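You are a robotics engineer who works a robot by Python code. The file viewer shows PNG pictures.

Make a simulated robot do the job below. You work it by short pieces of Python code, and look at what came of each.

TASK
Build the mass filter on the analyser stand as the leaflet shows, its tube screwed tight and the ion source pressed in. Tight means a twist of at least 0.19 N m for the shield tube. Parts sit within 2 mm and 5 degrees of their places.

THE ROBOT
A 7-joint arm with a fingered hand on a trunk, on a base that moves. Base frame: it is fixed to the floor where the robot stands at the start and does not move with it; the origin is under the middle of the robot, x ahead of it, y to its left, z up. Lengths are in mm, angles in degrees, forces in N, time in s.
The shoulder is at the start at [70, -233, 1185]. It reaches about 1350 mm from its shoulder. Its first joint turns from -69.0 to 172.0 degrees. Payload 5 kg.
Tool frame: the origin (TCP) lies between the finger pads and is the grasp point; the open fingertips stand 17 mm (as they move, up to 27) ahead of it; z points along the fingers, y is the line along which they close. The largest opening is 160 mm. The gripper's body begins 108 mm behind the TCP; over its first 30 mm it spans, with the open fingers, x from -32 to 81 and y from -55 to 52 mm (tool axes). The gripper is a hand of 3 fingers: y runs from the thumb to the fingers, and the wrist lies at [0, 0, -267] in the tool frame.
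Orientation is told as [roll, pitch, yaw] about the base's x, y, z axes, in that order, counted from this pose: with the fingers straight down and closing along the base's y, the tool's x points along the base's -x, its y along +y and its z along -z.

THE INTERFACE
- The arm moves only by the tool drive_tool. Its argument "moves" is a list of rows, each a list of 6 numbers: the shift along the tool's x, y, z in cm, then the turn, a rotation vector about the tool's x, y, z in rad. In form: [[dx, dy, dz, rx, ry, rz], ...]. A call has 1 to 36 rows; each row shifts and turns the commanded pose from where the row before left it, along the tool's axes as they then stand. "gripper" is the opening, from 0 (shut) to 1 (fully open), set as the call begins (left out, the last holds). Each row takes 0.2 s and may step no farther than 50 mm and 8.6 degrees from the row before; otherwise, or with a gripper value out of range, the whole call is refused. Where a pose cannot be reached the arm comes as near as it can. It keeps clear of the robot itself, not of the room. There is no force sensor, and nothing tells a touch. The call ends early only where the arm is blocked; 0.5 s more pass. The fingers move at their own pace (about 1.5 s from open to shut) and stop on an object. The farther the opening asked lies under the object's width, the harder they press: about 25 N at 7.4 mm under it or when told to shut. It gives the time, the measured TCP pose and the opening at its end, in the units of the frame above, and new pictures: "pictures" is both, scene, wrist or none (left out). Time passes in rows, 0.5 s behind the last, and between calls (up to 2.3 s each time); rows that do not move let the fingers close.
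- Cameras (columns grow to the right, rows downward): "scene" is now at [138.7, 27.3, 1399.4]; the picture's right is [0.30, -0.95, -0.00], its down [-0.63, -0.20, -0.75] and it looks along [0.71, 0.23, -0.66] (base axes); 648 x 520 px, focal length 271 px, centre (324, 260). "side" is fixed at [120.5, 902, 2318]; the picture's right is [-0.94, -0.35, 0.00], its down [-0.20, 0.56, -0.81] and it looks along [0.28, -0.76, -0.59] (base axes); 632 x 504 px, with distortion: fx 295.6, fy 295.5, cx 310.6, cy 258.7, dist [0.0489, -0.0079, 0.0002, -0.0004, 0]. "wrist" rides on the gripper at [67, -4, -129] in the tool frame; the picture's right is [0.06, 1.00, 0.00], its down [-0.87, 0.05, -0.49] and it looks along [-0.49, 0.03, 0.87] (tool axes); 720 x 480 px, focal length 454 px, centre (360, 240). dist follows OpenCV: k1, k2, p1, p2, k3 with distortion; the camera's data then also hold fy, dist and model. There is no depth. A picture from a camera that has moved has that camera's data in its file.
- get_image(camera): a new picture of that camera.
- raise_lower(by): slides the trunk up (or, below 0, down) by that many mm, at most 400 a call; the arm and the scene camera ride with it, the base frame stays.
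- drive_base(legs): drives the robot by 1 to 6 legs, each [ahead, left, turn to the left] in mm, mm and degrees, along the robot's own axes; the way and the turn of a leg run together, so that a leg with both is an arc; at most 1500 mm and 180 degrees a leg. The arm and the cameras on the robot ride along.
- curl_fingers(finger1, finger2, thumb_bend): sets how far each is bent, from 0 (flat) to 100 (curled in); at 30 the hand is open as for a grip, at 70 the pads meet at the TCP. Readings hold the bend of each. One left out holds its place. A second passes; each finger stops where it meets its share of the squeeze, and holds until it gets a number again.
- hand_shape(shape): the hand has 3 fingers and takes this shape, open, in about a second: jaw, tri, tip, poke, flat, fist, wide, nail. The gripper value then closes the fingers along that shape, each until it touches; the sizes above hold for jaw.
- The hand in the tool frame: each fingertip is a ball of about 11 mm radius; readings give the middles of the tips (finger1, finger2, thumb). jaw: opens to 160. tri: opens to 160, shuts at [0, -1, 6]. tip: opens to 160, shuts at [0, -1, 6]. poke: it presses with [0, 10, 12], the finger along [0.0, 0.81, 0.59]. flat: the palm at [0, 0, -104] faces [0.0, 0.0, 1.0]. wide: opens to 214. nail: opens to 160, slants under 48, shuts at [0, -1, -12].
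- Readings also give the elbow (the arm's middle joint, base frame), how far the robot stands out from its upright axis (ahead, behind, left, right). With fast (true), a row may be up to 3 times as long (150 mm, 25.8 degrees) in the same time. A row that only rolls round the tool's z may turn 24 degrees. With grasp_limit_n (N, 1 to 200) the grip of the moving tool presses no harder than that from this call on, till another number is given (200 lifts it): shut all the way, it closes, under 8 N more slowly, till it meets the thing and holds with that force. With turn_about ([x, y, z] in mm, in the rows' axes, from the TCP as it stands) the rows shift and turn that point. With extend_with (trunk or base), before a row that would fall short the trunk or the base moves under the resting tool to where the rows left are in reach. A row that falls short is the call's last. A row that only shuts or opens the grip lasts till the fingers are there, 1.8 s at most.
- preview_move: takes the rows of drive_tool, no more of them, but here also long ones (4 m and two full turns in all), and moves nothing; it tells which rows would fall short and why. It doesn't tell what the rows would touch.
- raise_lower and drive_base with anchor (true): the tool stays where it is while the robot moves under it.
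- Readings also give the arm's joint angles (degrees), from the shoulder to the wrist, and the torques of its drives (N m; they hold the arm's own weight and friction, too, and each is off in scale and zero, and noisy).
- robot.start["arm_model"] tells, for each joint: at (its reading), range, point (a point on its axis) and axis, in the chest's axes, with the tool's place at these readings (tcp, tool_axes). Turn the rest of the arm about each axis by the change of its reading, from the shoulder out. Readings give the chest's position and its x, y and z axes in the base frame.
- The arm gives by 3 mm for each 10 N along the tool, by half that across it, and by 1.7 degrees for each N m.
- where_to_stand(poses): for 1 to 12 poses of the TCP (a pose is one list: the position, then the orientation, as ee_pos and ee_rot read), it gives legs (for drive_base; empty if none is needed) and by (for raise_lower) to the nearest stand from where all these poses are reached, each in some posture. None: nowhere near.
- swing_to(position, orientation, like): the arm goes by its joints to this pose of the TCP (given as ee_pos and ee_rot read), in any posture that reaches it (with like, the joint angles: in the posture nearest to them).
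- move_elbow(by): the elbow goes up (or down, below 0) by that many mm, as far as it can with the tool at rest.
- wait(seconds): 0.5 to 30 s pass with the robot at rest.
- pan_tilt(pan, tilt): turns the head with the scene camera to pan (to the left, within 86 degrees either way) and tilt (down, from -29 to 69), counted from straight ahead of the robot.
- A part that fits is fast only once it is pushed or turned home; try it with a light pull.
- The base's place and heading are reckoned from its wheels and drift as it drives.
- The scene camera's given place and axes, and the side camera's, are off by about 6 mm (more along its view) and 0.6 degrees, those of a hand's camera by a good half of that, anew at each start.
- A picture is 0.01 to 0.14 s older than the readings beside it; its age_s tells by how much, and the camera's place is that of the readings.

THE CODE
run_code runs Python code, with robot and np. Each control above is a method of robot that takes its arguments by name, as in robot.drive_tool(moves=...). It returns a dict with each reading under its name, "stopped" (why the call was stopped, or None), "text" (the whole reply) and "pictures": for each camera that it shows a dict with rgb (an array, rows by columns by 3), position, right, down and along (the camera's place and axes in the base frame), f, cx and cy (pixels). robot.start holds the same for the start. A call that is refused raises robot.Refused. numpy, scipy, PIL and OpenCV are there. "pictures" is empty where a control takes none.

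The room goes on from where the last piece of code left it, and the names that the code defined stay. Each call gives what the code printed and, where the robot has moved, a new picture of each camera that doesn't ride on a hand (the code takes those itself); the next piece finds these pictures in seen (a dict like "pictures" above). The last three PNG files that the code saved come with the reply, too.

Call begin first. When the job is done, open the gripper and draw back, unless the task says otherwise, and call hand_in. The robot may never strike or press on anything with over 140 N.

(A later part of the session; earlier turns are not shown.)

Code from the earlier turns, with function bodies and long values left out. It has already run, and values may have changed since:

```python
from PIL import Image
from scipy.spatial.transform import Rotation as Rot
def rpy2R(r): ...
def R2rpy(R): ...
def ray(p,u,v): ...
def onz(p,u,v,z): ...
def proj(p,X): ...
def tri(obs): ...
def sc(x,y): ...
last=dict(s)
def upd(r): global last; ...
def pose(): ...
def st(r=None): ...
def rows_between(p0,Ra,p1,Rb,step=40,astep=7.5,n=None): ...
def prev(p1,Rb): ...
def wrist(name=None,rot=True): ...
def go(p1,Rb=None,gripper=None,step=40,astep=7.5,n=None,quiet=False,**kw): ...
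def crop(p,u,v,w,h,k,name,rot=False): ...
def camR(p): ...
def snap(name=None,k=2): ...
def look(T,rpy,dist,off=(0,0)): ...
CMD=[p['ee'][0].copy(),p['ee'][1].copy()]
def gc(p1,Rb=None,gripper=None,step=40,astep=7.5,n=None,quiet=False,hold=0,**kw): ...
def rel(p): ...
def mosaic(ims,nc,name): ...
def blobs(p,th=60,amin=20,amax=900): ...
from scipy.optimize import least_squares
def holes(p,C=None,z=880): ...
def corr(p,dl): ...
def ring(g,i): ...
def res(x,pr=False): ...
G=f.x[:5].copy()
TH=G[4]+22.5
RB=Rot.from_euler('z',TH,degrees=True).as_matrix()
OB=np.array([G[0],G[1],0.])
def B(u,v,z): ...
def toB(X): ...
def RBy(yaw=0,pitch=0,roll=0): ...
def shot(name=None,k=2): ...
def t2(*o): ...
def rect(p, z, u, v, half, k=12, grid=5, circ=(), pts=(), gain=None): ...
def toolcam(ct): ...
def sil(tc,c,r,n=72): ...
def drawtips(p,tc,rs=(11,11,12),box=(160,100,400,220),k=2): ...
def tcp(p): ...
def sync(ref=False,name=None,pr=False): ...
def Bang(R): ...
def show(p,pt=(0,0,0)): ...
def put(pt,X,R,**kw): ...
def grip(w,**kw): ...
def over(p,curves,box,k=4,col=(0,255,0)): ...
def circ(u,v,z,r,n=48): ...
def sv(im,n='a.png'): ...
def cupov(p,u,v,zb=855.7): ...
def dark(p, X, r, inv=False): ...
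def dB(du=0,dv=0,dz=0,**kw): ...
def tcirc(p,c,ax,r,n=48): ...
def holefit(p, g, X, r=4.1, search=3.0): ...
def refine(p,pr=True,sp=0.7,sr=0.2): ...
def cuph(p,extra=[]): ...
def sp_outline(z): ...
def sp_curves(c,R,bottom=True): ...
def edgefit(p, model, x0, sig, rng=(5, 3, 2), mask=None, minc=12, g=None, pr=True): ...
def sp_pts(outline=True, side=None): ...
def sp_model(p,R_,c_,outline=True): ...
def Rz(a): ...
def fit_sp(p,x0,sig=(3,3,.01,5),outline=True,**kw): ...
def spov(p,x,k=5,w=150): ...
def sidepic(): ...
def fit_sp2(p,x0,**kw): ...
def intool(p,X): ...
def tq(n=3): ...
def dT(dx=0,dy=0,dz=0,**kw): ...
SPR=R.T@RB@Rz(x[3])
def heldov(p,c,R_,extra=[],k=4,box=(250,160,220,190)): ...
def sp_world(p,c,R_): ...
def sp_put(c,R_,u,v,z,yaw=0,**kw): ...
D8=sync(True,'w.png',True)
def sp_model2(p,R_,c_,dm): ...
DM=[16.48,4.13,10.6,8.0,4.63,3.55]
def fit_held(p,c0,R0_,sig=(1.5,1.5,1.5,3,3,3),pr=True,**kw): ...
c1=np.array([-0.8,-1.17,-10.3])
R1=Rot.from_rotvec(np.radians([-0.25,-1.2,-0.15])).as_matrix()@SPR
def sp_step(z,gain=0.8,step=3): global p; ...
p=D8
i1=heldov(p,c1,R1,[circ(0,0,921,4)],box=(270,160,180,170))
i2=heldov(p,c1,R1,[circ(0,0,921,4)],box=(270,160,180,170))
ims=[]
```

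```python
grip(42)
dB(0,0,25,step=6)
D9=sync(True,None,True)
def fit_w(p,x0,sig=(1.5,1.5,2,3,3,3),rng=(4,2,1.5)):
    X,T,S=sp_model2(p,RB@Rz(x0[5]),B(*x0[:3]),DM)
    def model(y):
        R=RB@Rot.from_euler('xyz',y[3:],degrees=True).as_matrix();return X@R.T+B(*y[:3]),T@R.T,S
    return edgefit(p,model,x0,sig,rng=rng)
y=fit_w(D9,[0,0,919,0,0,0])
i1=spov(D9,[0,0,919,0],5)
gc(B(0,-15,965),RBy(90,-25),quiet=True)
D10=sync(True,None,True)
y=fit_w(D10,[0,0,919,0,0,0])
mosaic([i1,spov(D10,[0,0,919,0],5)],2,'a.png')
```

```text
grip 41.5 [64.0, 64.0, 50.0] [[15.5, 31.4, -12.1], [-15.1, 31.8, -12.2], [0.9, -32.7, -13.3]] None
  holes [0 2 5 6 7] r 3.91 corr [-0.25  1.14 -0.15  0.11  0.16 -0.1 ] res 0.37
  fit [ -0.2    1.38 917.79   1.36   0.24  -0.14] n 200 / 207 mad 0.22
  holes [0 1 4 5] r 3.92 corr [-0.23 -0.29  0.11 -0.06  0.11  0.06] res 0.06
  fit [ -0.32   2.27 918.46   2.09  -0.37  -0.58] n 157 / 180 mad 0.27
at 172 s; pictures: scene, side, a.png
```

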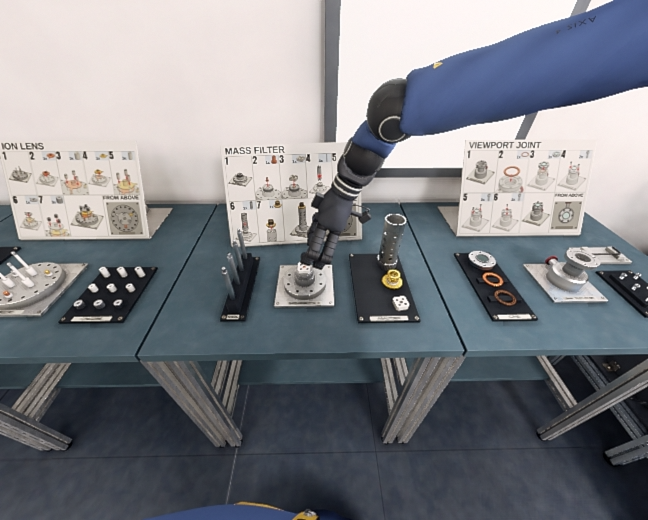

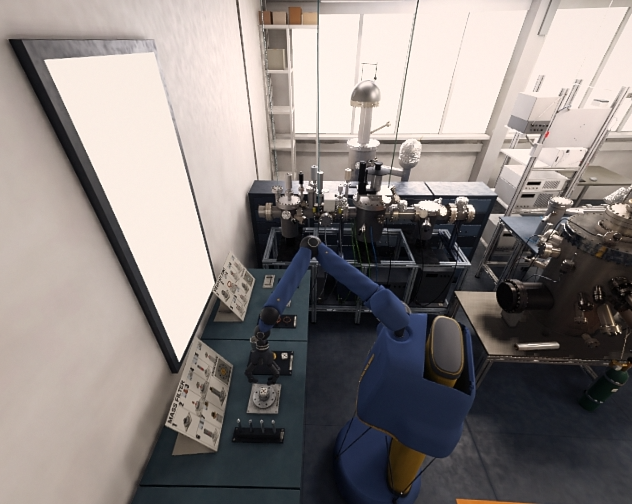

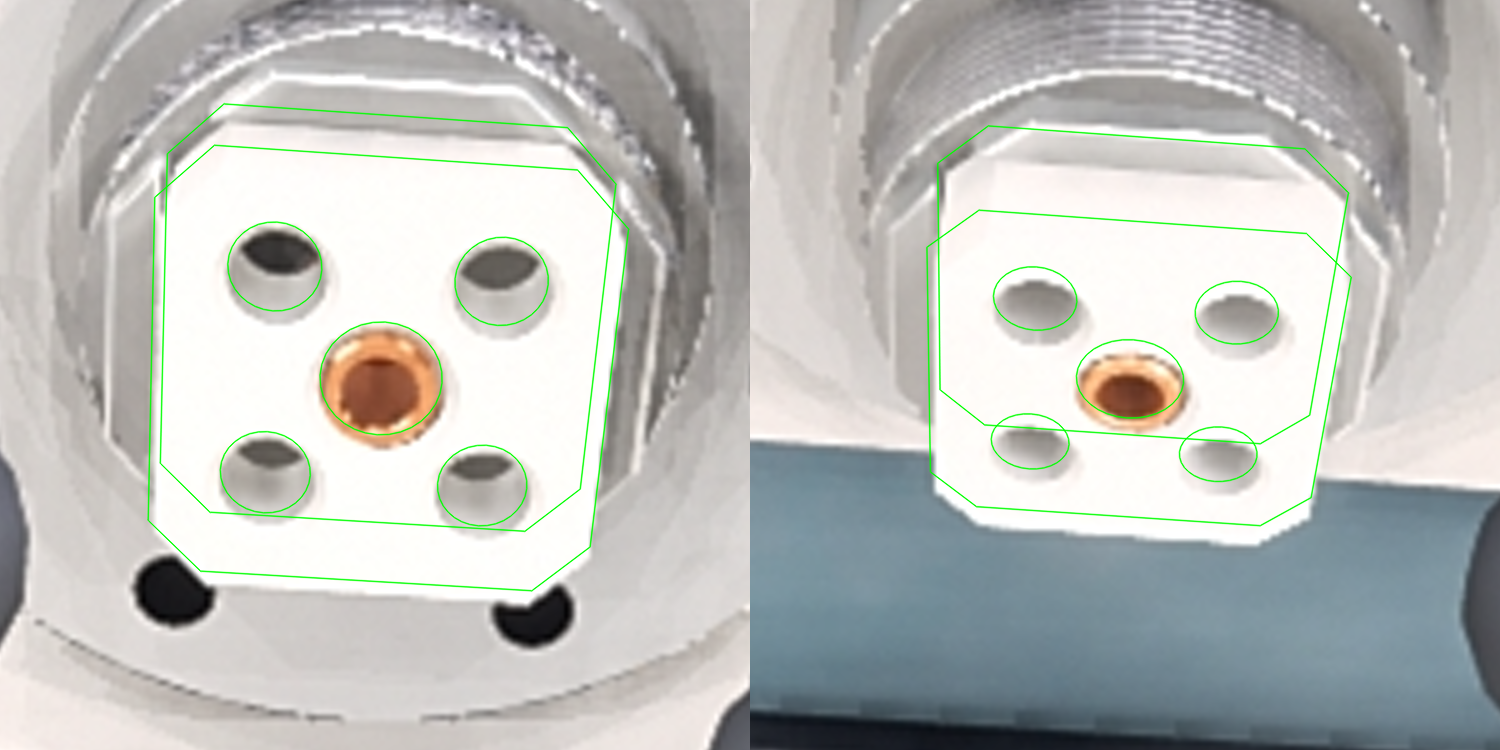

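```python
RH0=np.array([[0,0,1.],[0,-1,0],[1,0,0]])
def RH(yaw,down=0,roll=0): return RB@Rz(yaw)@Rot.from_euler('y',down,degrees=True).as_matrix()@Rot.from_euler('x',roll,degrees=True).as_matrix()@RH0
am=robot.start['arm_model'];AT=np.array(am['at']);AP=np.array(am['point']);AX=np.array(am['axis']);AX/=np.linalg.norm(AX,axis=1)[:,None];RNG=np.array(am['range'])
def fk(q,chest=None):
    R=np.eye(3);t=np.zeros(3);pts=[]
    for i in range(7):
        pts.append(R@AP[i]+t)
        Ri=Rot.from_rotvec(AX[i]*np.radians(q[i]-AT[i])).as_matrix()
        t=t+R@(AP[i]-Ri@AP[i]);R=R@Ri
    ch=np.array(last['chest position']) if chest is None else chest;CA=np.array(last['chest axes']).T
    return CA@(R@np.array(am['tcp'])+t)+ch,CA@R@np.array(am['tool_axes']).T,np.array(pts)@CA.T+ch
print(fk(last['joint angles'])[:2],pose())
def iks(P,R,n=30,chest=None,seed=0):
    rs=np.random.RandomState(seed);out=[]
    for k in range(n):
        q0=RNG[:,0]+rs.rand(7)*(RNG[:,1]-RNG[:,0])
        def f(q):
            a,b,_=fk(q,chest);return np.r_[a-P,300*Rot.from_matrix(b@R.T).as_rotvec()]
        s_=least_squares(f,q0,bounds=(RNG[:,0],RNG[:,1]),max_nfev=40)
        if s_.cost<1: out.append(np.r_[s_.x,np.minimum(s_.x-RNG[:,0],RNG[:,1]-s_.x).min(),toB(fk(s_.x,chest)[2][3])])
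    out=np.array(out)
    return out[np.argsort(-out[:,7])] if len(out) else out
for nm,P,R in [('st45',B(-8,-8,995),RH(45)),('st0',B(-8,8,995),RH(0)),('st60',B(8,-8,995),RH(60)),('st85',B(8,-8,995),RH(85)),('r0',B(-75,168,944),RH(20)),('r3',B(75,168,944),RH(20)),('r0 40',B(-75,168,944),RH(45))]:
    o=iks(P,R,14);print(nm,len(o));print(np.round(o[:3]).astype(int) if len(o) else None)
```

```text
(array([616.62, 216.34, 967.16]), array([[ 0.29, -0.95, -0.13],
       [-0.86, -0.32,  0.4 ],
       [-0.42, -0.01, -0.91]])) (array([620.1, 216.9, 964.9]), array([[ 0.29, -0.95, -0.13],
       [-0.86, -0.32,  0.4 ],
       [-0.42, -0.  , -0.91]]))
st45 0
None
st0 7
[[  14   -6  -70  131   70  -36   49   13 -491 -222  651]
 [ -11  -20  -53  131   38  -32   43    3 -661  -27  674]
 [  24   -3  -77  130   82  -38   51    2 -419 -275  678]]
st60 3
[[  27   15  -30  123  -50  -12  144   21 -448 -476  710]
 [  19   -5  -10  122  -77  -18  139    7 -441 -277  668]
 [  18   -9   -6  122  -82  -20  138    2 -435 -240  671]]
st85 1
[[  68   35  -82  111  -12   27  159   13 -333 -683 1007]]
r0 4
[[ -14  -13  -60  128   23  -33   57   10 -720  -81  655]
 [ -15  -13  -59  128   21  -33   57   10 -730  -69  661]
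 [  69   -6  -98  127  -79 -111 -109    4 -144 -337  982]]
r3 6
[[  11  -10  -59  115   27  -38   78   13 -504 -185  651]
 [ 114  -20 -132  115  -15  -87 -111    3 -136 -209 1373]
 [  -4  -21  -47  115   11  -35   66    2 -600  -43  671]]
r0 40 3
[[  43   17  -88  130   21  -40  122   14 -347 -503  786]
 [   9    4  -53  130  -15  -39  110   14 -559 -310  634]
 [ -14  -23  -28  129  -52  -43   98    0 -678   -9  683]]
at 172 s; pictures: none, as the robot has not moved
```

```python
TA=np.array(am['tool_axes']).T;U,_,Vt=np.linalg.svd(TA);TA=U@Vt
def rodr(a,t):
    K=np.array([[0,-a[2],a[1]],[a[2],0,-a[0]],[-a[1],a[0],0]]);return np.eye(3)+np.sin(t)*K+(1-np.cos(t))*K@K
def fkc(q):
    R=np.eye(3);t=np.zeros(3);pts=[];ax=[]
    for i in range(7):
        pts.append(R@AP[i]+t);ax.append(R@AX[i])
        Ri=rodr(AX[i],np.radians(q[i]-AT[i]));t=t+R@(AP[i]-Ri@AP[i]);R=R@Ri
    return R@np.array(am['tcp'])+t,R@TA,np.array(pts),np.array(ax)
def ikc(P,R,q,it=60):
    q=np.array(q,float)
    for k in range(it):
        a,b,pts,ax=fkc(q);e=np.r_[(P-a)/300,Rot.from_matrix(R@b.T).as_rotvec()]
        J=np.vstack([np.cross(ax,a-pts).T/300,ax.T])
        Ji=J.T@np.linalg.inv(J@J.T+1e-4*np.eye(6))
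        lo=np.maximum(q-RNG[:,0],1);hi=np.maximum(RNG[:,1]-q,1)
        g=np.exp(-lo/15)-np.exp(-hi/15)
        dq=Ji@e+(np.eye(7)-Ji@J)@g*(.25 if k<it-5 else 0)
        dq*=min(1,.35/np.abs(dq).max())
        q=np.clip(q+np.degrees(dq),RNG[:,0],RNG[:,1])
    ok=np.linalg.norm(e)<.01
    return q,(np.minimum(q-RNG[:,0],RNG[:,1]-q).min() if ok else -99),pts[3]
poses=[(B(-8,-8,1000),RH(45)),(B(-8,8,1000),RH(0)),(B(8,-8,1000),RH(55)),(B(-75,168,944),RH(15)),(B(75,168,944),RH(15))]
res_=[]
import time;t0=time.time()
for du in (0,-100,-200,-300):
  for dv in (0,120,240):
    for dz in (-200,0,150):
      for hd in (0,20):
        ch=np.array([3.4,0,1185+dz])+RB@np.array([du,dv,0]);Rc=Rz(hd)
        o=[ikc(Rc.T@(P-ch),Rc.T@R,[110,10,-115,110,-15,-70,-100],35) for P,R in poses]
        res_.append([du,dv,dz,hd,min(a[1] for a in o)]+[a[1] for a in o]+[a[2][2]+ch[2] for a in o[:1]])
res_=np.array(res_);print(time.time()-t0);print(np.round(res_[np.argsort(-res_[:,4])][:25]).astype(int))
print('robot in B',toB([0,0,0]))
```

```text
12.002318859100342
[[-300    0 -200    0   13   13   27   13   18   14 1189]
 [-300  120 -200    0   10   10   35   12   27   23 1172]
 [-300  240 -200    0    9    9   27   12   18   20 1150]
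 [-200    0 -200    0    9    9   30    9   20   17 1211]
 [-200  120 -200    0    5    5   26    7   22   26 1182]
 [-300    0 -200   20    5    5   31    6   31   27 1157]
 [-200  240 -200    0    4    4   22    7   14   19 1153]
 [-100    0 -200    0    4    4   12    4   20   19 1216]
 [-300    0    0    0    3    3   19    5    7    9 1277]
 [-300  120 -200   20    2    2   27    4   20   21 1123]
 [-300  120    0    0    1    1   11    5    2   14 1266]
 [-200    0 -200   20    1    1   16    1   20   31 1146]
 [-100  120 -200    0    1    1   13    2   11   27 1170]
 [-300  240 -200   20    0    0   18    3    6   13 1090]
 [   0    0  150    0  -99  -99    0  -99    1  -99 1441]
 [   0    0  150   20  -99  -99  -99  -99  -99    9 1397]
 [   0  240    0   20  -99  -99  -99  -99  -99    9 1165]
 [   0  240    0    0  -99  -99    3  -99    3    8 1230]
 [   0  240  150   20  -99  -99  -99  -99  -99    0 1412]
 [   0  240  150    0  -99  -99    1  -99  -99    2 1324]
 [-100    0    0    0  -99  -99   15  -99   11    5 1339]
 [-100    0    0   20  -99  -99    6  -99    7   19 1247]
 [   0    0    0    0  -99  -99    4  -99    5    8 1274]
 [   0    0    0   20  -99  -99  -99  -99  -99   13 1414]
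 [   0  120    0    0  -99  -99    6  -99    5   12 1241]]
robot in B [-655.86  -18.      0.  ]
at 172 s; pictures: none, as the robot has not moved
```

```python
res_=[]
for du in (0,-100,-200,-300,-400):
  for dv in (-100,0,100):
    for dz in (-450,-375,-300,-200):
      for hd in (0,):
        ch=np.array([3.4,0,1185+dz])+RB@np.array([du,dv,0]);Rc=Rz(hd)
        o=[ikc(Rc.T@(P-ch),Rc.T@R,[90,10,-110,110,-15,-70,-100],40) for P,R in poses]
        res_.append([du,dv,dz,hd,min(a[1] for a in o)]+[a[1] for a in o]+[a[2][2]+ch[2] for a in o[:1]]+list(o[0][0]))
res_=np.array(res_);print(np.round(res_[np.argsort(-res_[:,4])][:22]).astype(int))
SD=seen['side']
for n,u,v,z in [('table corner',455,292,800),('table near corner',492,362,800),('orange',456,500,0),('orange',456,500,800),('gas bottle',592,405,0),('leg',470,392,0)]:print(n,toB(onz(SD,u,v,z)),onz(SD,u,v,z))
Image.fromarray(SD['rgb'][250:504,300:632]).resize((1328,1016),Image.LANCZOS).save('a.png')
```

```text
[[-300  100 -450    0   23   23   35   24   32   25 1019  124   25 -112   91    8    3 -149]
 [-200  100 -450    0   22   22   22   22   27   30 1018  126   33 -109  105    3   -4 -150]
 [-300  100 -375    0   19   19   37   20   31   25 1068  121   26 -116   94   12   -1 -153]
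 [-400  100 -375    0   18   22   32   24   27   18 1049  117   18 -117   77   15    7 -150]
 [-400  100 -300    0   18   19   32   21   26   18 1092  114   18 -120   79   19    4 -153]
 [-400  100 -450    0   18   25   31   27   28   18 1002  121   17 -114   74   11   10 -147]
 [-200  100 -375    0   17   17   20   17   26   29 1070  124   33 -113  108    9   -7 -155]
 [-300    0 -450    0   16   25   27   25   22   16 1035  125   18 -111   90    6   -4 -147]
 [-300    0 -375    0   16   21   28   21   21   16 1084  122   18 -114   94   11   -8 -151]
 [-300    0 -300    0   16   18   28   18   21   16 1131  118   18 -118   96   16  -11 -154]
 [-300  100 -300    0   15   15   37   17   30   24 1115  118   25 -119   96   17   -4 -157]
 [-200    0 -300    0   15   16   21   15   21   19 1145  121   24 -117  110   14  -18 -156]
 [-400  100 -200    0   15   15   31   17   24   17 1146  109   17 -123   80   25    1 -157]
 [-200  100 -300    0   13   13   17   13   24   28 1120  120   32 -118  110   15  -10 -159]
 [-300    0 -200    0   12   12   27   13   18   14 1188  114   16 -124   97   24  -14 -160]
 [-200    0 -375    0   12   21   12   19   17   20 1095  124   25 -112  108    7  -15 -151]
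 [-300  100 -200    0   10   10   35   12   26   22 1174  113   24 -125   97   25   -7 -162]
 [-200 -100 -300    0   10   19   16   17   11   10 1163  122   15 -115  108   12  -25 -153]
 [-400    0 -375    0   10   23   23   24   18   10 1058  118   11 -115   77   13    1 -149]
 [-400    0 -300    0   10   20   24   21   18   10 1102  114   11 -118   79   17   -2 -152]
 [-400    0 -450    0    9   26   23   27   19    9 1012  121   11 -113   73    9    5 -146]
 [-400    0 -200    0    9   16   23   17   16    9 1154  109   10 -123   80   23   -5 -156]]
table corner [-1285.75  -877.15   800.  ] [ -318.93 -1016.45   800.  ]
table near corner [-1275.94  -284.38   800.  ] [-500.94 -452.24  800.  ]
orange [-1132.33   133.93     0.  ] [-500.01   -9.96    0.  ]
orange [-828.07  362.73  800.  ] [-285.85  304.78  800.  ]
gas bottle [-2392.39  -505.07     0.  ] [-1486.44 -1021.4      0.  ]
leg [-1509.34  -566.27     0.  ] [-630.89 -794.37    0.  ]
at 172 s; pictures: a.png
```

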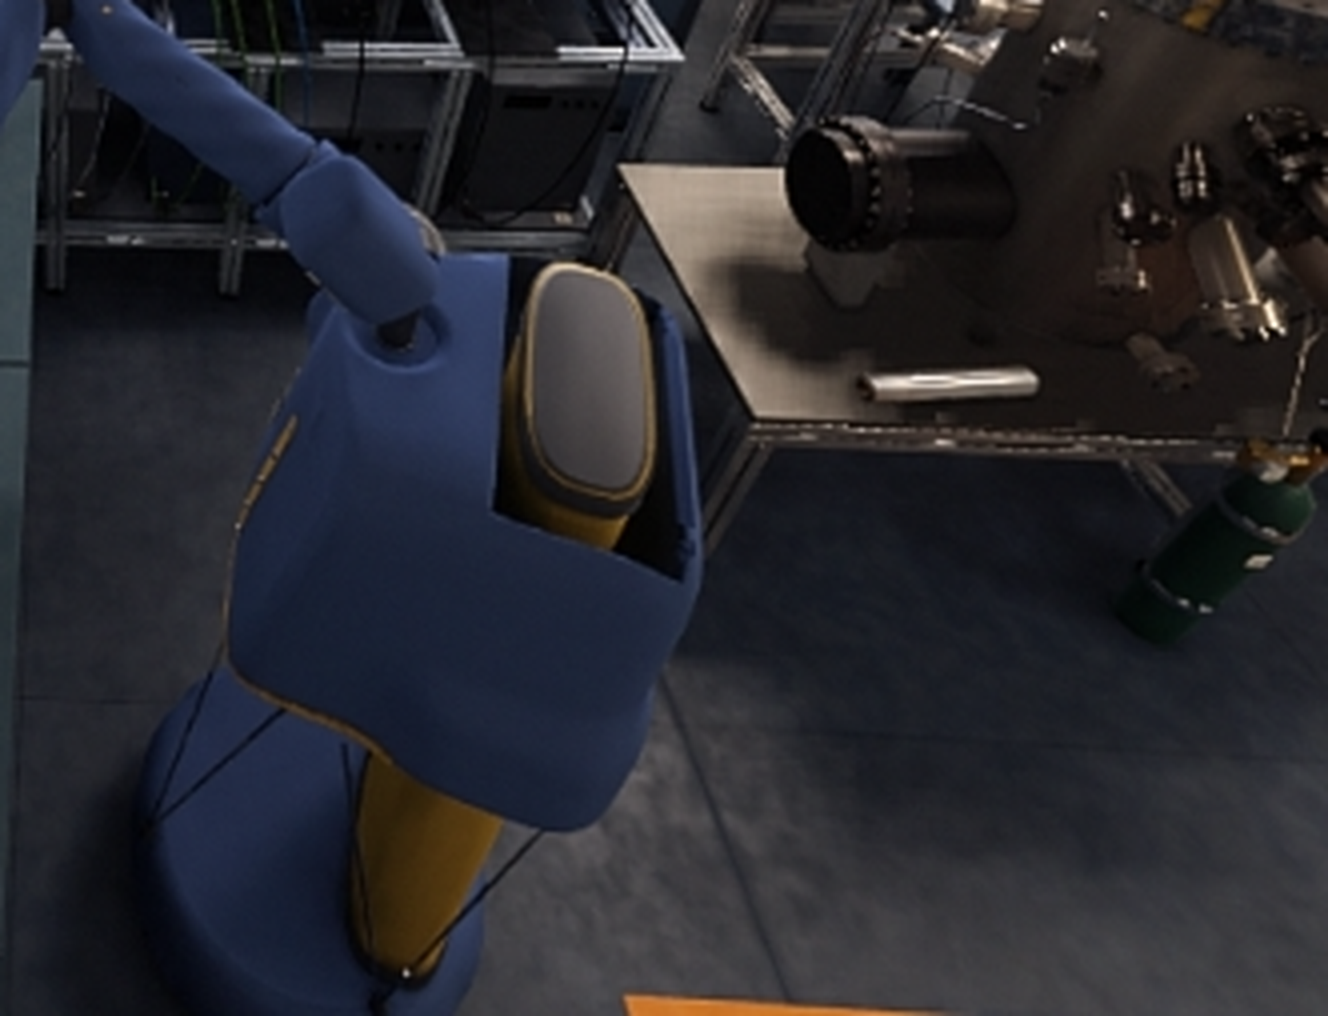

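```python
gc(B(-60,-30,1080),RBy(60,-10),quiet=True)
gc(B(-200,-40,1150),RBy(0,0))
r=upd(robot.pan_tilt(pan=86,tilt=45));H1=r['pictures']['scene']
r=upd(robot.pan_tilt(pan=86,tilt=5));H2=r['pictures']['scene']
mosaic([H1['rgb'],H2['rgb']],2,'a.png')
for z in (0,400,800,1200,1600):
    X=onz(SD,456,500,z);print(z,X,proj(H1,X),proj(H2,X))
```

```text
t 175.8 pos [439.0, 127.5, 1151.2] rot [-0.1, 0.2, 18.9] w 41.5 stop None 
  q [137.7, 11.4, -93.3, 123.4, -65.9, 41.7, 100.9] tq [32.01, 4.28, 13.93, -9.65, 0.04, 0.21, 0.2] bend [64.0, 64.0, 50.0]
0 [-500.01   -9.96    0.  ] [157.88 587.54] [  8946.83 -22870.88]
400 [-392.93  147.41  400.  ] [154.98 513.82] [-772.56 2815.57]
800 [-285.85  304.78  800.  ] [150.36 396.24] [-79.14 982.99]
1200 [-178.78  462.15 1200.  ] [141.83 179.08] [130.52 428.89]
1600 [ -71.7   619.52 1600.  ] [ 120.78 -357.  ] [231.74 161.38]
at 179 s; pictures: scene, side, a.png
```

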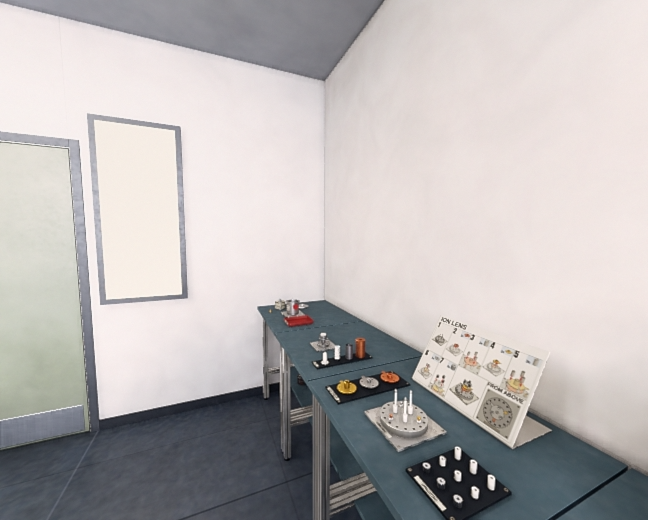

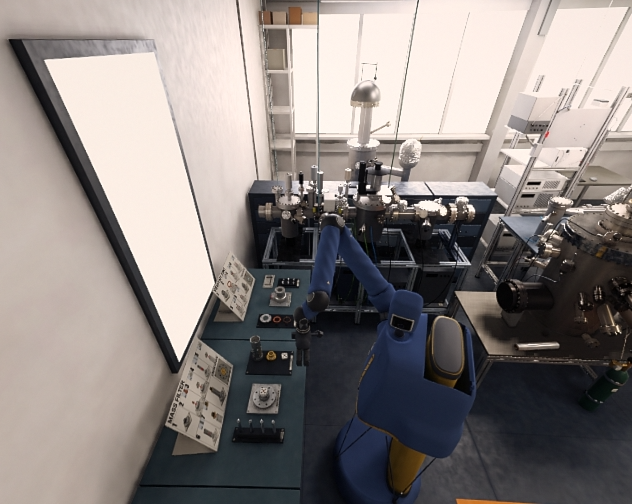

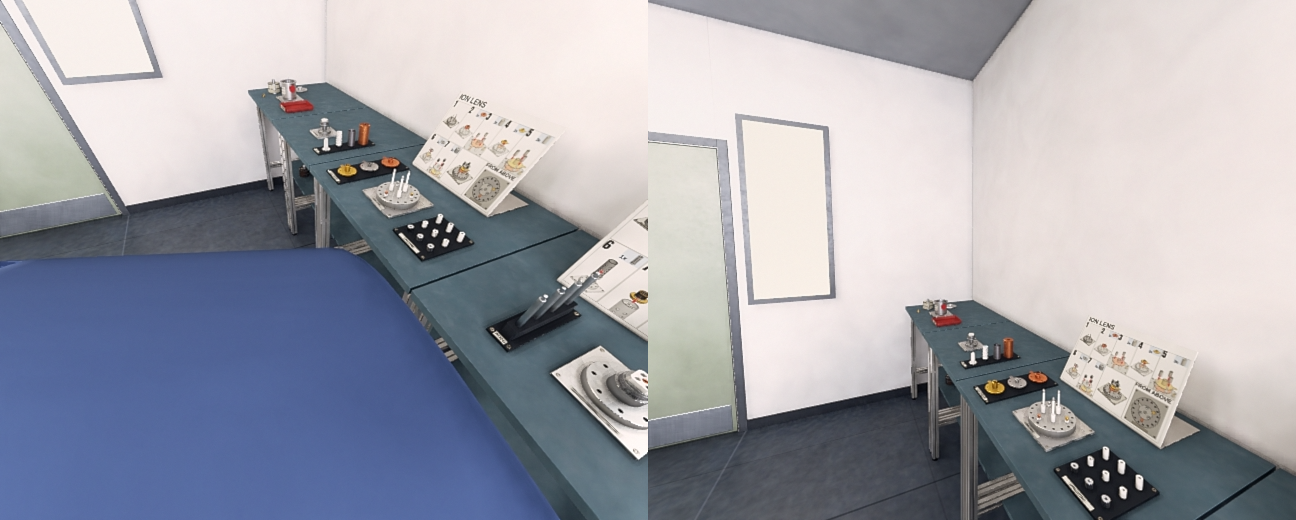

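```python
upd(robot.pan_tilt(pan=17.5,tilt=41.4))
gc([380,330,1160],rpy2R([0,0,90]),quiet=True)
Rb=rpy2R([0,-15,175])
prev([300,400,1170],Rb)
gc([300,400,1170],Rb,gripper=1)
K1=shot()
Image.fromarray(K1['rgb'][::-1,::-1]).resize((1440,960)).save('w.png')
for z in (0,200,400,600,800,1000):
    X=onz(SD,456,500,z);print(z,X,(np.array([719,479])-proj(K1,X))*2)
```

```text
every row is in reach
fingertips at the last pose, as now bent (base frame): [[317.0, 367.0, 1178.0], [288.0, 369.0, 1185.0], [308.0, 432.0, 1182.0]]
t 187.0 pos [298.0, 401.8, 1171.4] rot [0.2, -15.3, 174.9] w 159.5 stop None 
  q [146.7, -13.1, -96.6, 101.5, -32.4, 58.0, -30.4] tq [26.83, 22.15, 12.42, -12.91, 0.58, 0.33, 0.23] bend [30.0, 30.0, 30.0]
0 [-500.01   -9.96    0.  ] [457.1  633.41]
200 [-446.47   68.73  200.  ] [478.13 584.69]
400 [-392.93  147.41  400.  ] [505.52 521.24]
600 [-339.39  226.1   600.  ] [542.66 435.18]
800 [-285.85  304.78  800.  ] [595.9  311.83]
1000 [-232.32  383.47 1000.  ] [678.6  120.23]
at 187 s; pictures: scene, side, w.png
```

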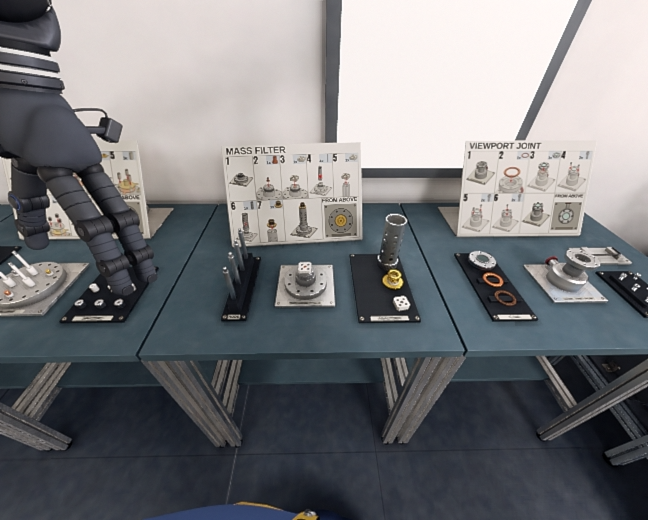

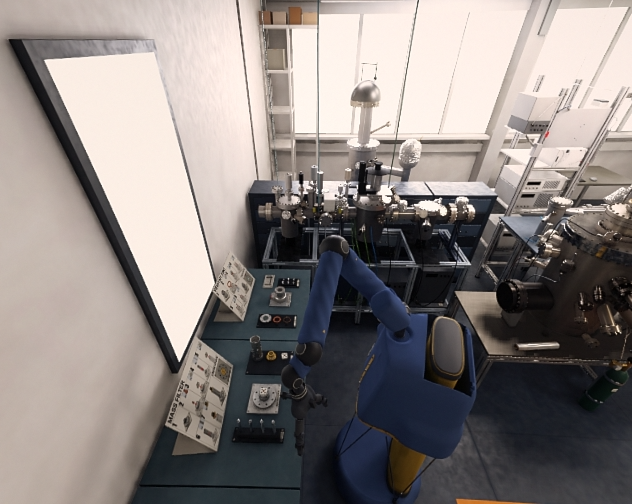

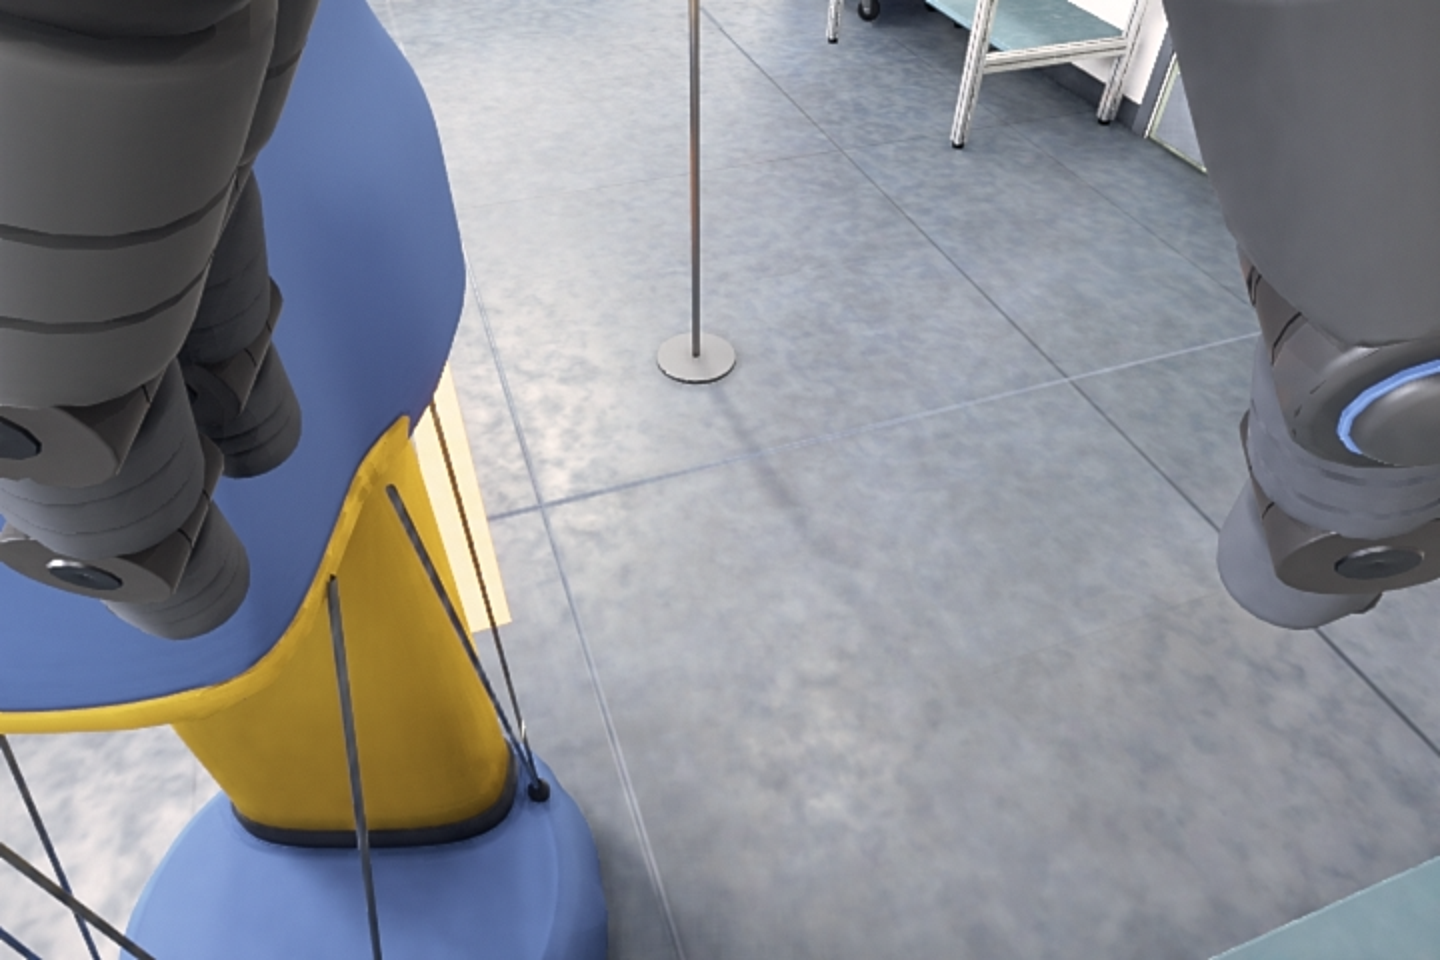

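```python
gc([430,150,1230],RBy(170,0))
r=upd(robot.drive_base(legs=[[-270,0,0]]));st();print(last['robot x, y, heading'])
r=upd(robot.raise_lower(by=-350));st();print(last['chest position'])
sync()
gc(CMD[0]+[60,0,220],RBy(180,0))
print(toB(CMD[0]))
prev(B(-250,0,1100),RH(10))
```

```text
t 189.1 pos [426.2, 150.7, 1230.3] rot [0.0, -0.3, -171.1] w 159.5 stop None 
  q [156.1, 8.9, -105.7, 118.2, -46.8, 54.3, -66.8] tq [24.62, 7.57, 10.18, -14.55, 0.13, 0.09, 0.37] bend [30.0, 30.0, 30.0]
t 191.4 pos [160.4, 153.7, 1230.2] rot [0.1, 0.0, -171.0] w 159.5 stop None 
  q [156.3, 8.9, -105.7, 118.3, -46.9, 54.1, -66.7] tq [22.98, 6.66, 10.08, -13.13, 0.01, -0.05, 0.17] bend [30.0, 30.0, 30.0]
[-268.2, -1.8, 0.2]
t 196.2 pos [161.5, 155.2, 879.4] rot [0.2, -0.1, -171.0] w 159.5 stop None 
  q [156.2, 8.8, -105.8, 118.3, -46.8, 54.0, -66.8] tq [25.49, 6.87, 10.52, -13.0, 0.25, 0.08, 0.28] bend [30.0, 30.0, 30.0]
[-261.7, -0.5, 836.6]
t 198.1 pos [222.5, 154.4, 1101.9] rot [0.0, -0.1, -161.3] w 159.1 stop None 
  q [169.8, 1.7, -118.1, 91.4, -64.7, 79.0, -111.4] tq [19.83, 11.93, 6.04, -15.24, 0.21, 0.03, 0.2] bend [30.0, 30.0, 30.0]
[-394.2    54.99 1099.95]
every row is in reach
fingertips at the last pose, as now bent (base frame): [[427.0, 72.0, 1113.0], [427.0, 72.0, 1083.0], [336.0, 232.0, 1098.0]]
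at 198 s; pictures: scene, side
```

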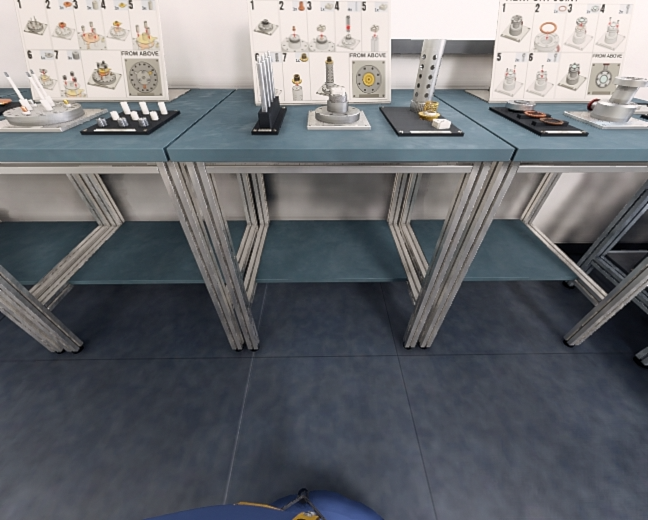

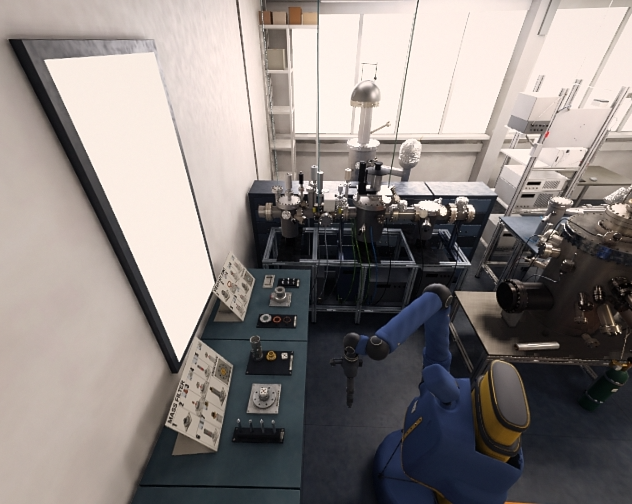

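```python
upd(robot.pan_tilt(pan=14,tilt=12))
gc(B(-200,0,1100),RH(10,50))
sync()
cal2=[]
for P,R in [(B(-30,0,1030),RH(10,50)),(B(-20,-20,1020),RH(45,25)),(B(-40,-30,1010),RH(45,0)),(B(-50,0,1010),RH(0,0)),(B(-20,0,1010),RH(0,25))]:
    gc(P,R);p=sync();cal2.append(p)
ims=[]
for c in cal2:
    ims.append(over(c,[circ(*toB(ring(G,i)),4) for i in range(8)],(0,0,720,480),.75))
mosaic(ims,3,'a.png')
```

```text
t 201.7 pos [422.8, 165.4, 1099.4] rot [0.1, 40.0, -151.3] w 159.1 stop None 
  q [154.5, 15.5, -105.7, 99.9, -58.0, 25.8, -110.7] tq [29.32, 1.28, 12.37, -14.72, 0.87, -1.07, 0.35] bend [30.0, 30.0, 30.0]
t 203.3 pos [587.4, 220.5, 1029.6] rot [0.1, 40.0, -151.3] w 159.1 stop None 
  q [143.5, 6.4, -112.4, 84.0, -52.7, 21.7, -118.8] tq [41.23, 5.94, 14.01, -13.7, 1.21, -0.86, 0.39] bend [30.0, 30.0, 30.0]
t 205.1 pos [601.3, 206.7, 1020.7] rot [-0.1, 64.8, -116.2] w 159.1 stop None 
  q [130.2, 25.7, -109.3, 95.3, -18.4, 13.8, -147.2] tq [47.79, -4.6, 19.49, -10.9, 2.82, -0.61, 0.13] bend [30.0, 30.0, 30.0]
t 206.6 pos [585.6, 186.4, 1011.7] rot [-171.2, 89.8, 73.0] w 159.1 stop None 
  q [117.3, 34.5, -106.0, 106.8, 4.3, -6.2, -158.9] tq [48.5, -6.73, 22.55, -6.49, 3.37, -0.45, 0.24] bend [30.0, 30.0, 30.0]
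t 208.5 pos [565.7, 214.0, 1011.6] rot [-139.0, 90.0, 60.3] w 159.1 stop None 
  q [127.5, 13.2, -100.2, 112.9, -59.4, -56.4, -102.1] tq [43.01, 2.15, 17.68, -9.7, 0.85, -1.62, 0.18] bend [30.0, 30.0, 30.0]
t 209.8 pos [593.3, 223.5, 1011.1] rot [0.2, 64.8, -161.2] w 159.1 stop None 
  q [129.0, 11.3, -94.2, 98.7, -66.6, -23.6, -108.7] tq [44.58, 2.31, 17.37, -9.17, 1.08, -1.97, 0.35] bend [30.0, 30.0, 30.0]
at 210 s; pictures: scene, side, a.png
```

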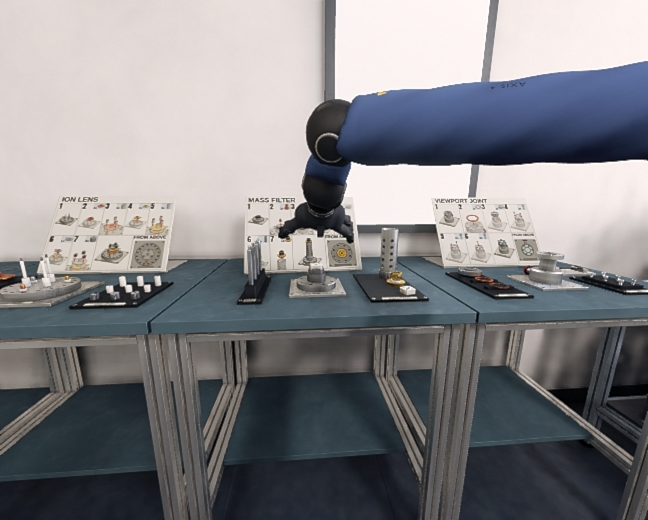

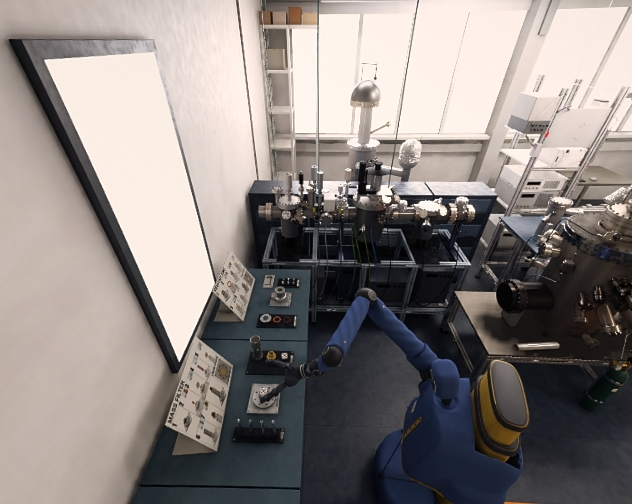

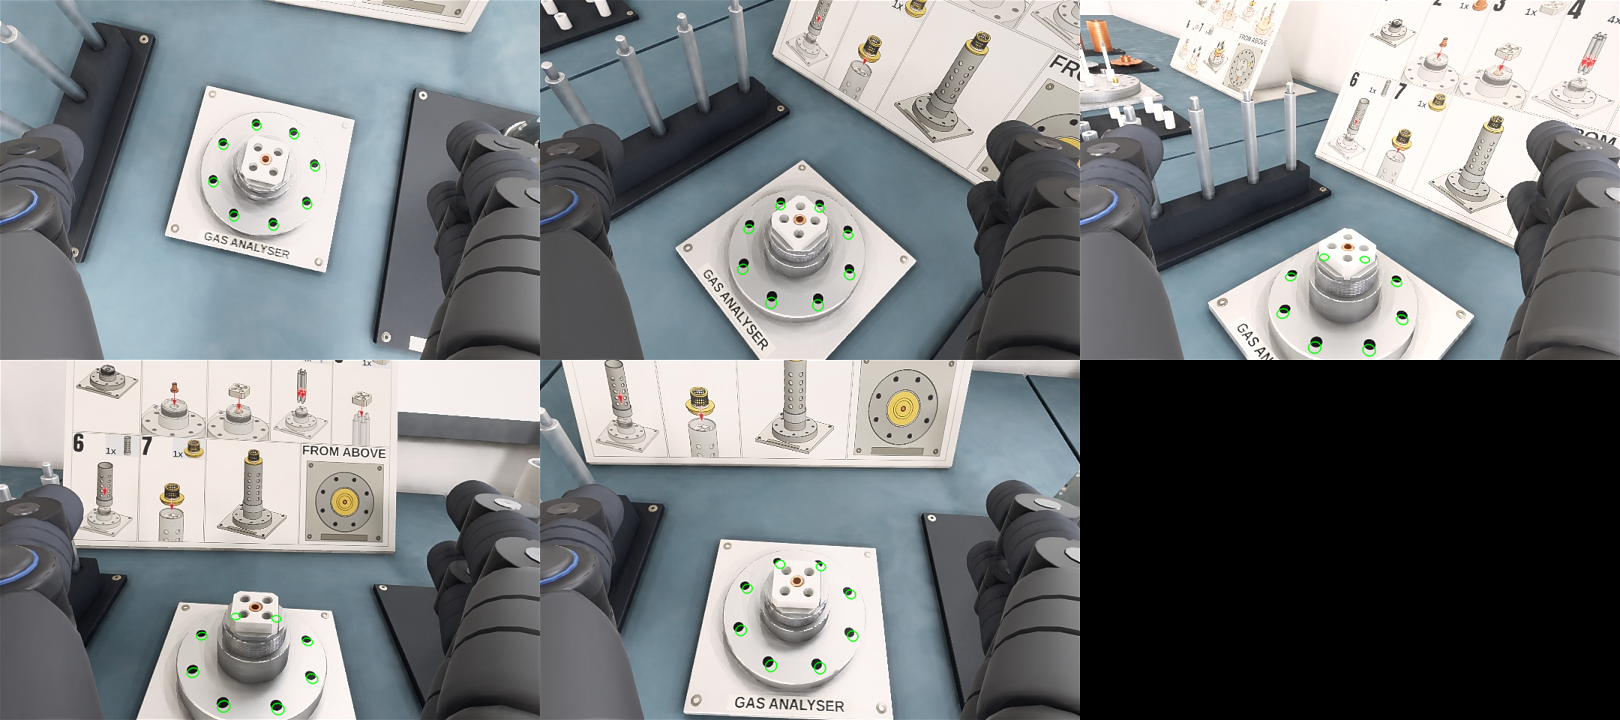

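```python
def refitG(pics):
    global G,TH,RB,OB
    H=[]
    for c in pics:
        q=refine(c,False,sp=3,sr=.2);q=refine(q,False);H.append(q['hh'])
    def rs(x):
        g=np.array([x[0],x[1],x[2],G[3],x[3]])
        return np.concatenate([(proj(c,ring(g,h[:,0]))-h[:,1:3]).ravel() for c,h in zip(pics,H)])
    f=least_squares(rs,G[[0,1,2,4]]);print('G',G,'->',f.x,'rms',np.sqrt(np.mean(f.fun**2)),[len(h) for h in H])
    G=np.array([f.x[0],f.x[1],f.x[2],G[3],f.x[3]]);TH=G[4]+22.5;RB=Rz(TH);OB=np.array([G[0],G[1],G[2]-875.])
G_old=G.copy()
refitG(cal2)
cal2r=[refine(c) for c in cal2]
obs=[]
for c in cal2r:
    cc=dark(c,B(0,0,920.3),2.5);obs.append((c,*cc))
X,e=tri(obs);print('cup top',toB(X),e)
for su,sv_ in [(8,8),(8,-8),(-8,8),(-8,-8)]:
    obs=[(c,*dark(c,B(su,sv_,920.3),3.5)) for c in cal2r]
    X,e=tri(obs);print(toB(X),e)
mosaic([rect(c,920.3,0,0,25,8,grid=0,circ=[(a,b,3.5) for a in (8,-8) for b in (8,-8)]+[(0,0,4)],pts=[sp_outline(0)[:,:2]]) for c in cal2r],3,'a.png')
```

```text
G [614.96 228.68 875.    45.95  -3.67] -> [616.85 231.63 875.61  -3.34] rms 1.550607870161695 [8, 8, 6, 7, 6]
  holes [0 1 2 3 4 5 6 7] r 3.82 corr [-0.01 -0.32 -0.87  0.02 -0.16 -0.2 ] res 0.09
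  holes [0 1 2 3 4 5 6 7] r 3.87 corr [ 0.79  0.14 -1.12 -0.14 -0.14 -0.26] res 0.09
  holes [0 3 4 5 6 7] r 3.85 corr [ 0.93 -0.91 -1.2  -0.1  -0.25 -0.06] res 0.09
  holes [0 2 3 4 5 6 7] r 3.91 corr [ 0.17 -0.97 -0.06 -0.09 -0.36 -0.18] res 11.21
  holes [2 3 4 5 6 7] r 3.84 corr [ 0.69 -0.41 -0.85  0.01 -0.12 -0.23] res 0.11
cup top [ -0.23   0.33 920.79] [[-0.1, -0.2], [-0.0, -0.1], [-0.1, 0.1], [0.1, 0.0], [0.2, 0.1]]
[  6.84   7.75 921.09] [[0.3, -1.0], [-0.5, -0.1], [-0.6, -0.2], [0.2, 0.5], [0.6, 0.1]]
[  6.81  -8.14 921.12] [[0.6, -0.9], [-0.4, -0.2], [-0.7, -0.2], [-0.1, 0.4], [0.6, 0.2]]
[ -8.88   7.76 921.01] [[0.3, -0.7], [-0.3, -0.1], [-0.6, -0.0], [0.3, 0.3], [0.3, 0.0]]
[ -8.99  -8.02 920.88] [[0.5, -0.6], [-0.5, -0.5], [-0.7, 0.1], [0.0, 0.5], [0.6, -0.2]]
at 210 s; pictures: a.png
```

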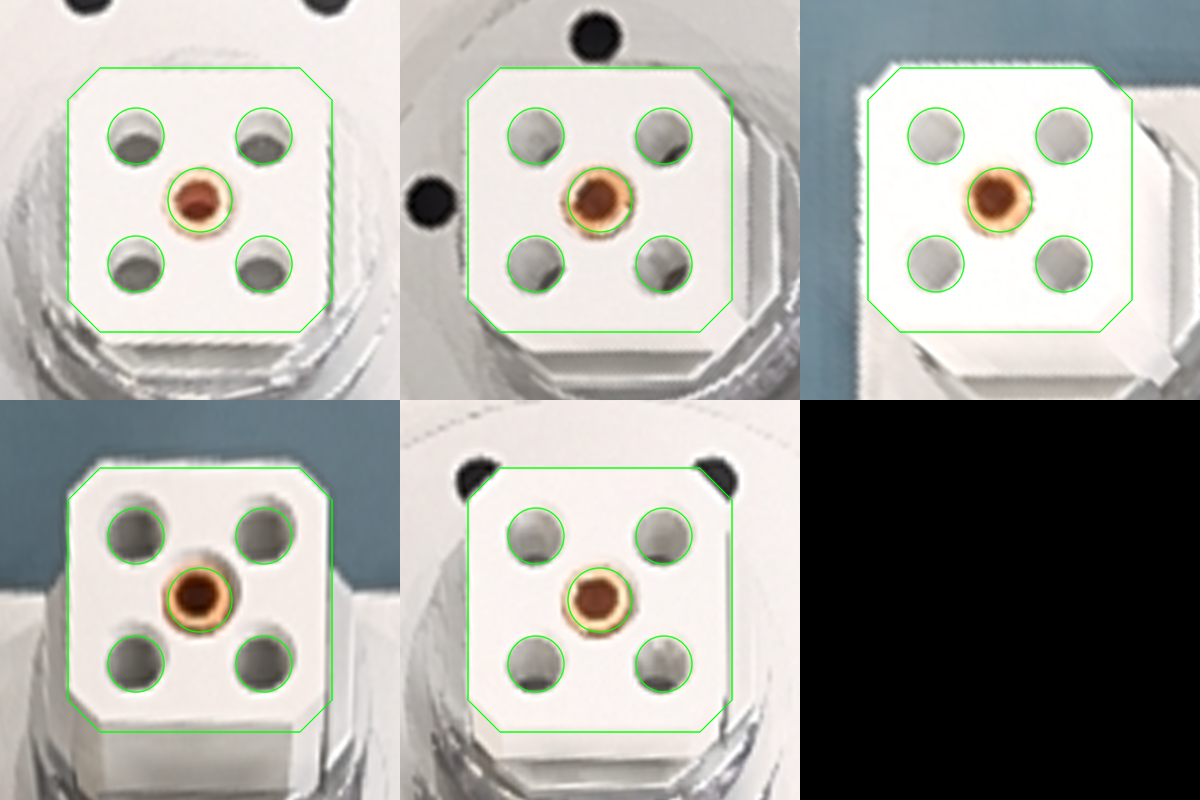

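```python
def refine(p,pr=True,sp=0.8,sr=0.2,skip=()):
    g=p['rgb'].astype(float).mean(2);h=[]
    cam=toB(p['position'])
    for i in range(8):
        X=ring(G,i)
        if (X-p['position'])@p['along']<30 or i in skip: continue
        Xb=toB(X);hid=False
        for z in (885,897,909,921):
            if np.linalg.norm((Xb+(cam-Xb)*(z-875)/(cam[2]-875))[:2])<(25 if z<915 else 21): hid=True
        if hid: continue
        o=holefit(p,g,X)
        if o is not None and 3.6<o[1]<4.25:h.append((i,*o[0],o[1]))
    if len(h)<1:
        if pr:print('  no holes')
        p['nh']=0;return p
    h=np.array(h)
    while True:
        def rs(x): return np.r_[(proj(corr(p,x),ring(G,h[:,0]))-h[:,1:3]).ravel()/.1,x[:3]/sp,x[3:]/sr]
        f=least_squares(rs,np.zeros(6),loss='soft_l1')
        e=np.linalg.norm(f.fun[:-6].reshape(-1,2),axis=1)*.1
        if e.max()>.35 and len(h)>2: h=np.delete(h,e.argmax(),0)
        else: break
    q=corr(p,f.x)
    if pr: print('  holes',h[:,0].astype(int),'r',h[:,3].mean().round(2),'corr',f.x,'res %.2f'%e.max())
    q['nh']=len(h);q['hh']=h
    return q
refitG(cal2)
def HB(R):
    M=RB.T@R@RH0.T;return Rot.from_matrix(M).as_euler('xyz',degrees=True)
def showh(p,pt=(0,0,0)):
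    P,R=tcp(p);print('  pt',toB(P+R@np.array(pt,float)),'roll,down,yaw',HB(R),'w',last['width'],'q',last['joint angles'])
RODS=[(-74.7,168.3),(-25.2,168.3),(24.4,168.2),(73.9,168.2)]
ZSH=979.4;RR=5.75
PR=np.array([0,-0.65,-3.8])
gc(B(-140,30,1030),RH(10,10),quiet=True)
grip(36)
sync()
put(PR,B(-135,152,960),RH(15))
E1=sync(name='w.png');showh(E1,PR)
def rodcurves(u,v,zs=ZSH,zb=891):
    return [circ(u,v,zs,RR),circ(u,v,zs+10.9,3),circ(u,v,zb,RR)]
sv(over(E1,sum([rodcurves(*r) for r in RODS],[]),(200,60,320,420),2.5))
```

```text
G [616.85 231.63 875.61  45.95  -3.34] -> [616.83 231.34 875.84  -3.61] rms 1.0923886828936449 [8, 6, 6, 6, 6]
  grip 37.4 [66.0, 65.0, 50.0] [[14.8, 28.4, -12.9], [-15.1, 29.7, -11.6], [0.0, -31.1, -12.6]] None
  pt [-135.02  154.81  959.01] roll,down,yaw [ 0.06  0.17 15.14] w 36.7 q [124.9, 6.6, -96.7, 119.3, -53.6, -60.3, -104.1]
at 215 s; pictures: scene, side, w.png, a.png
```

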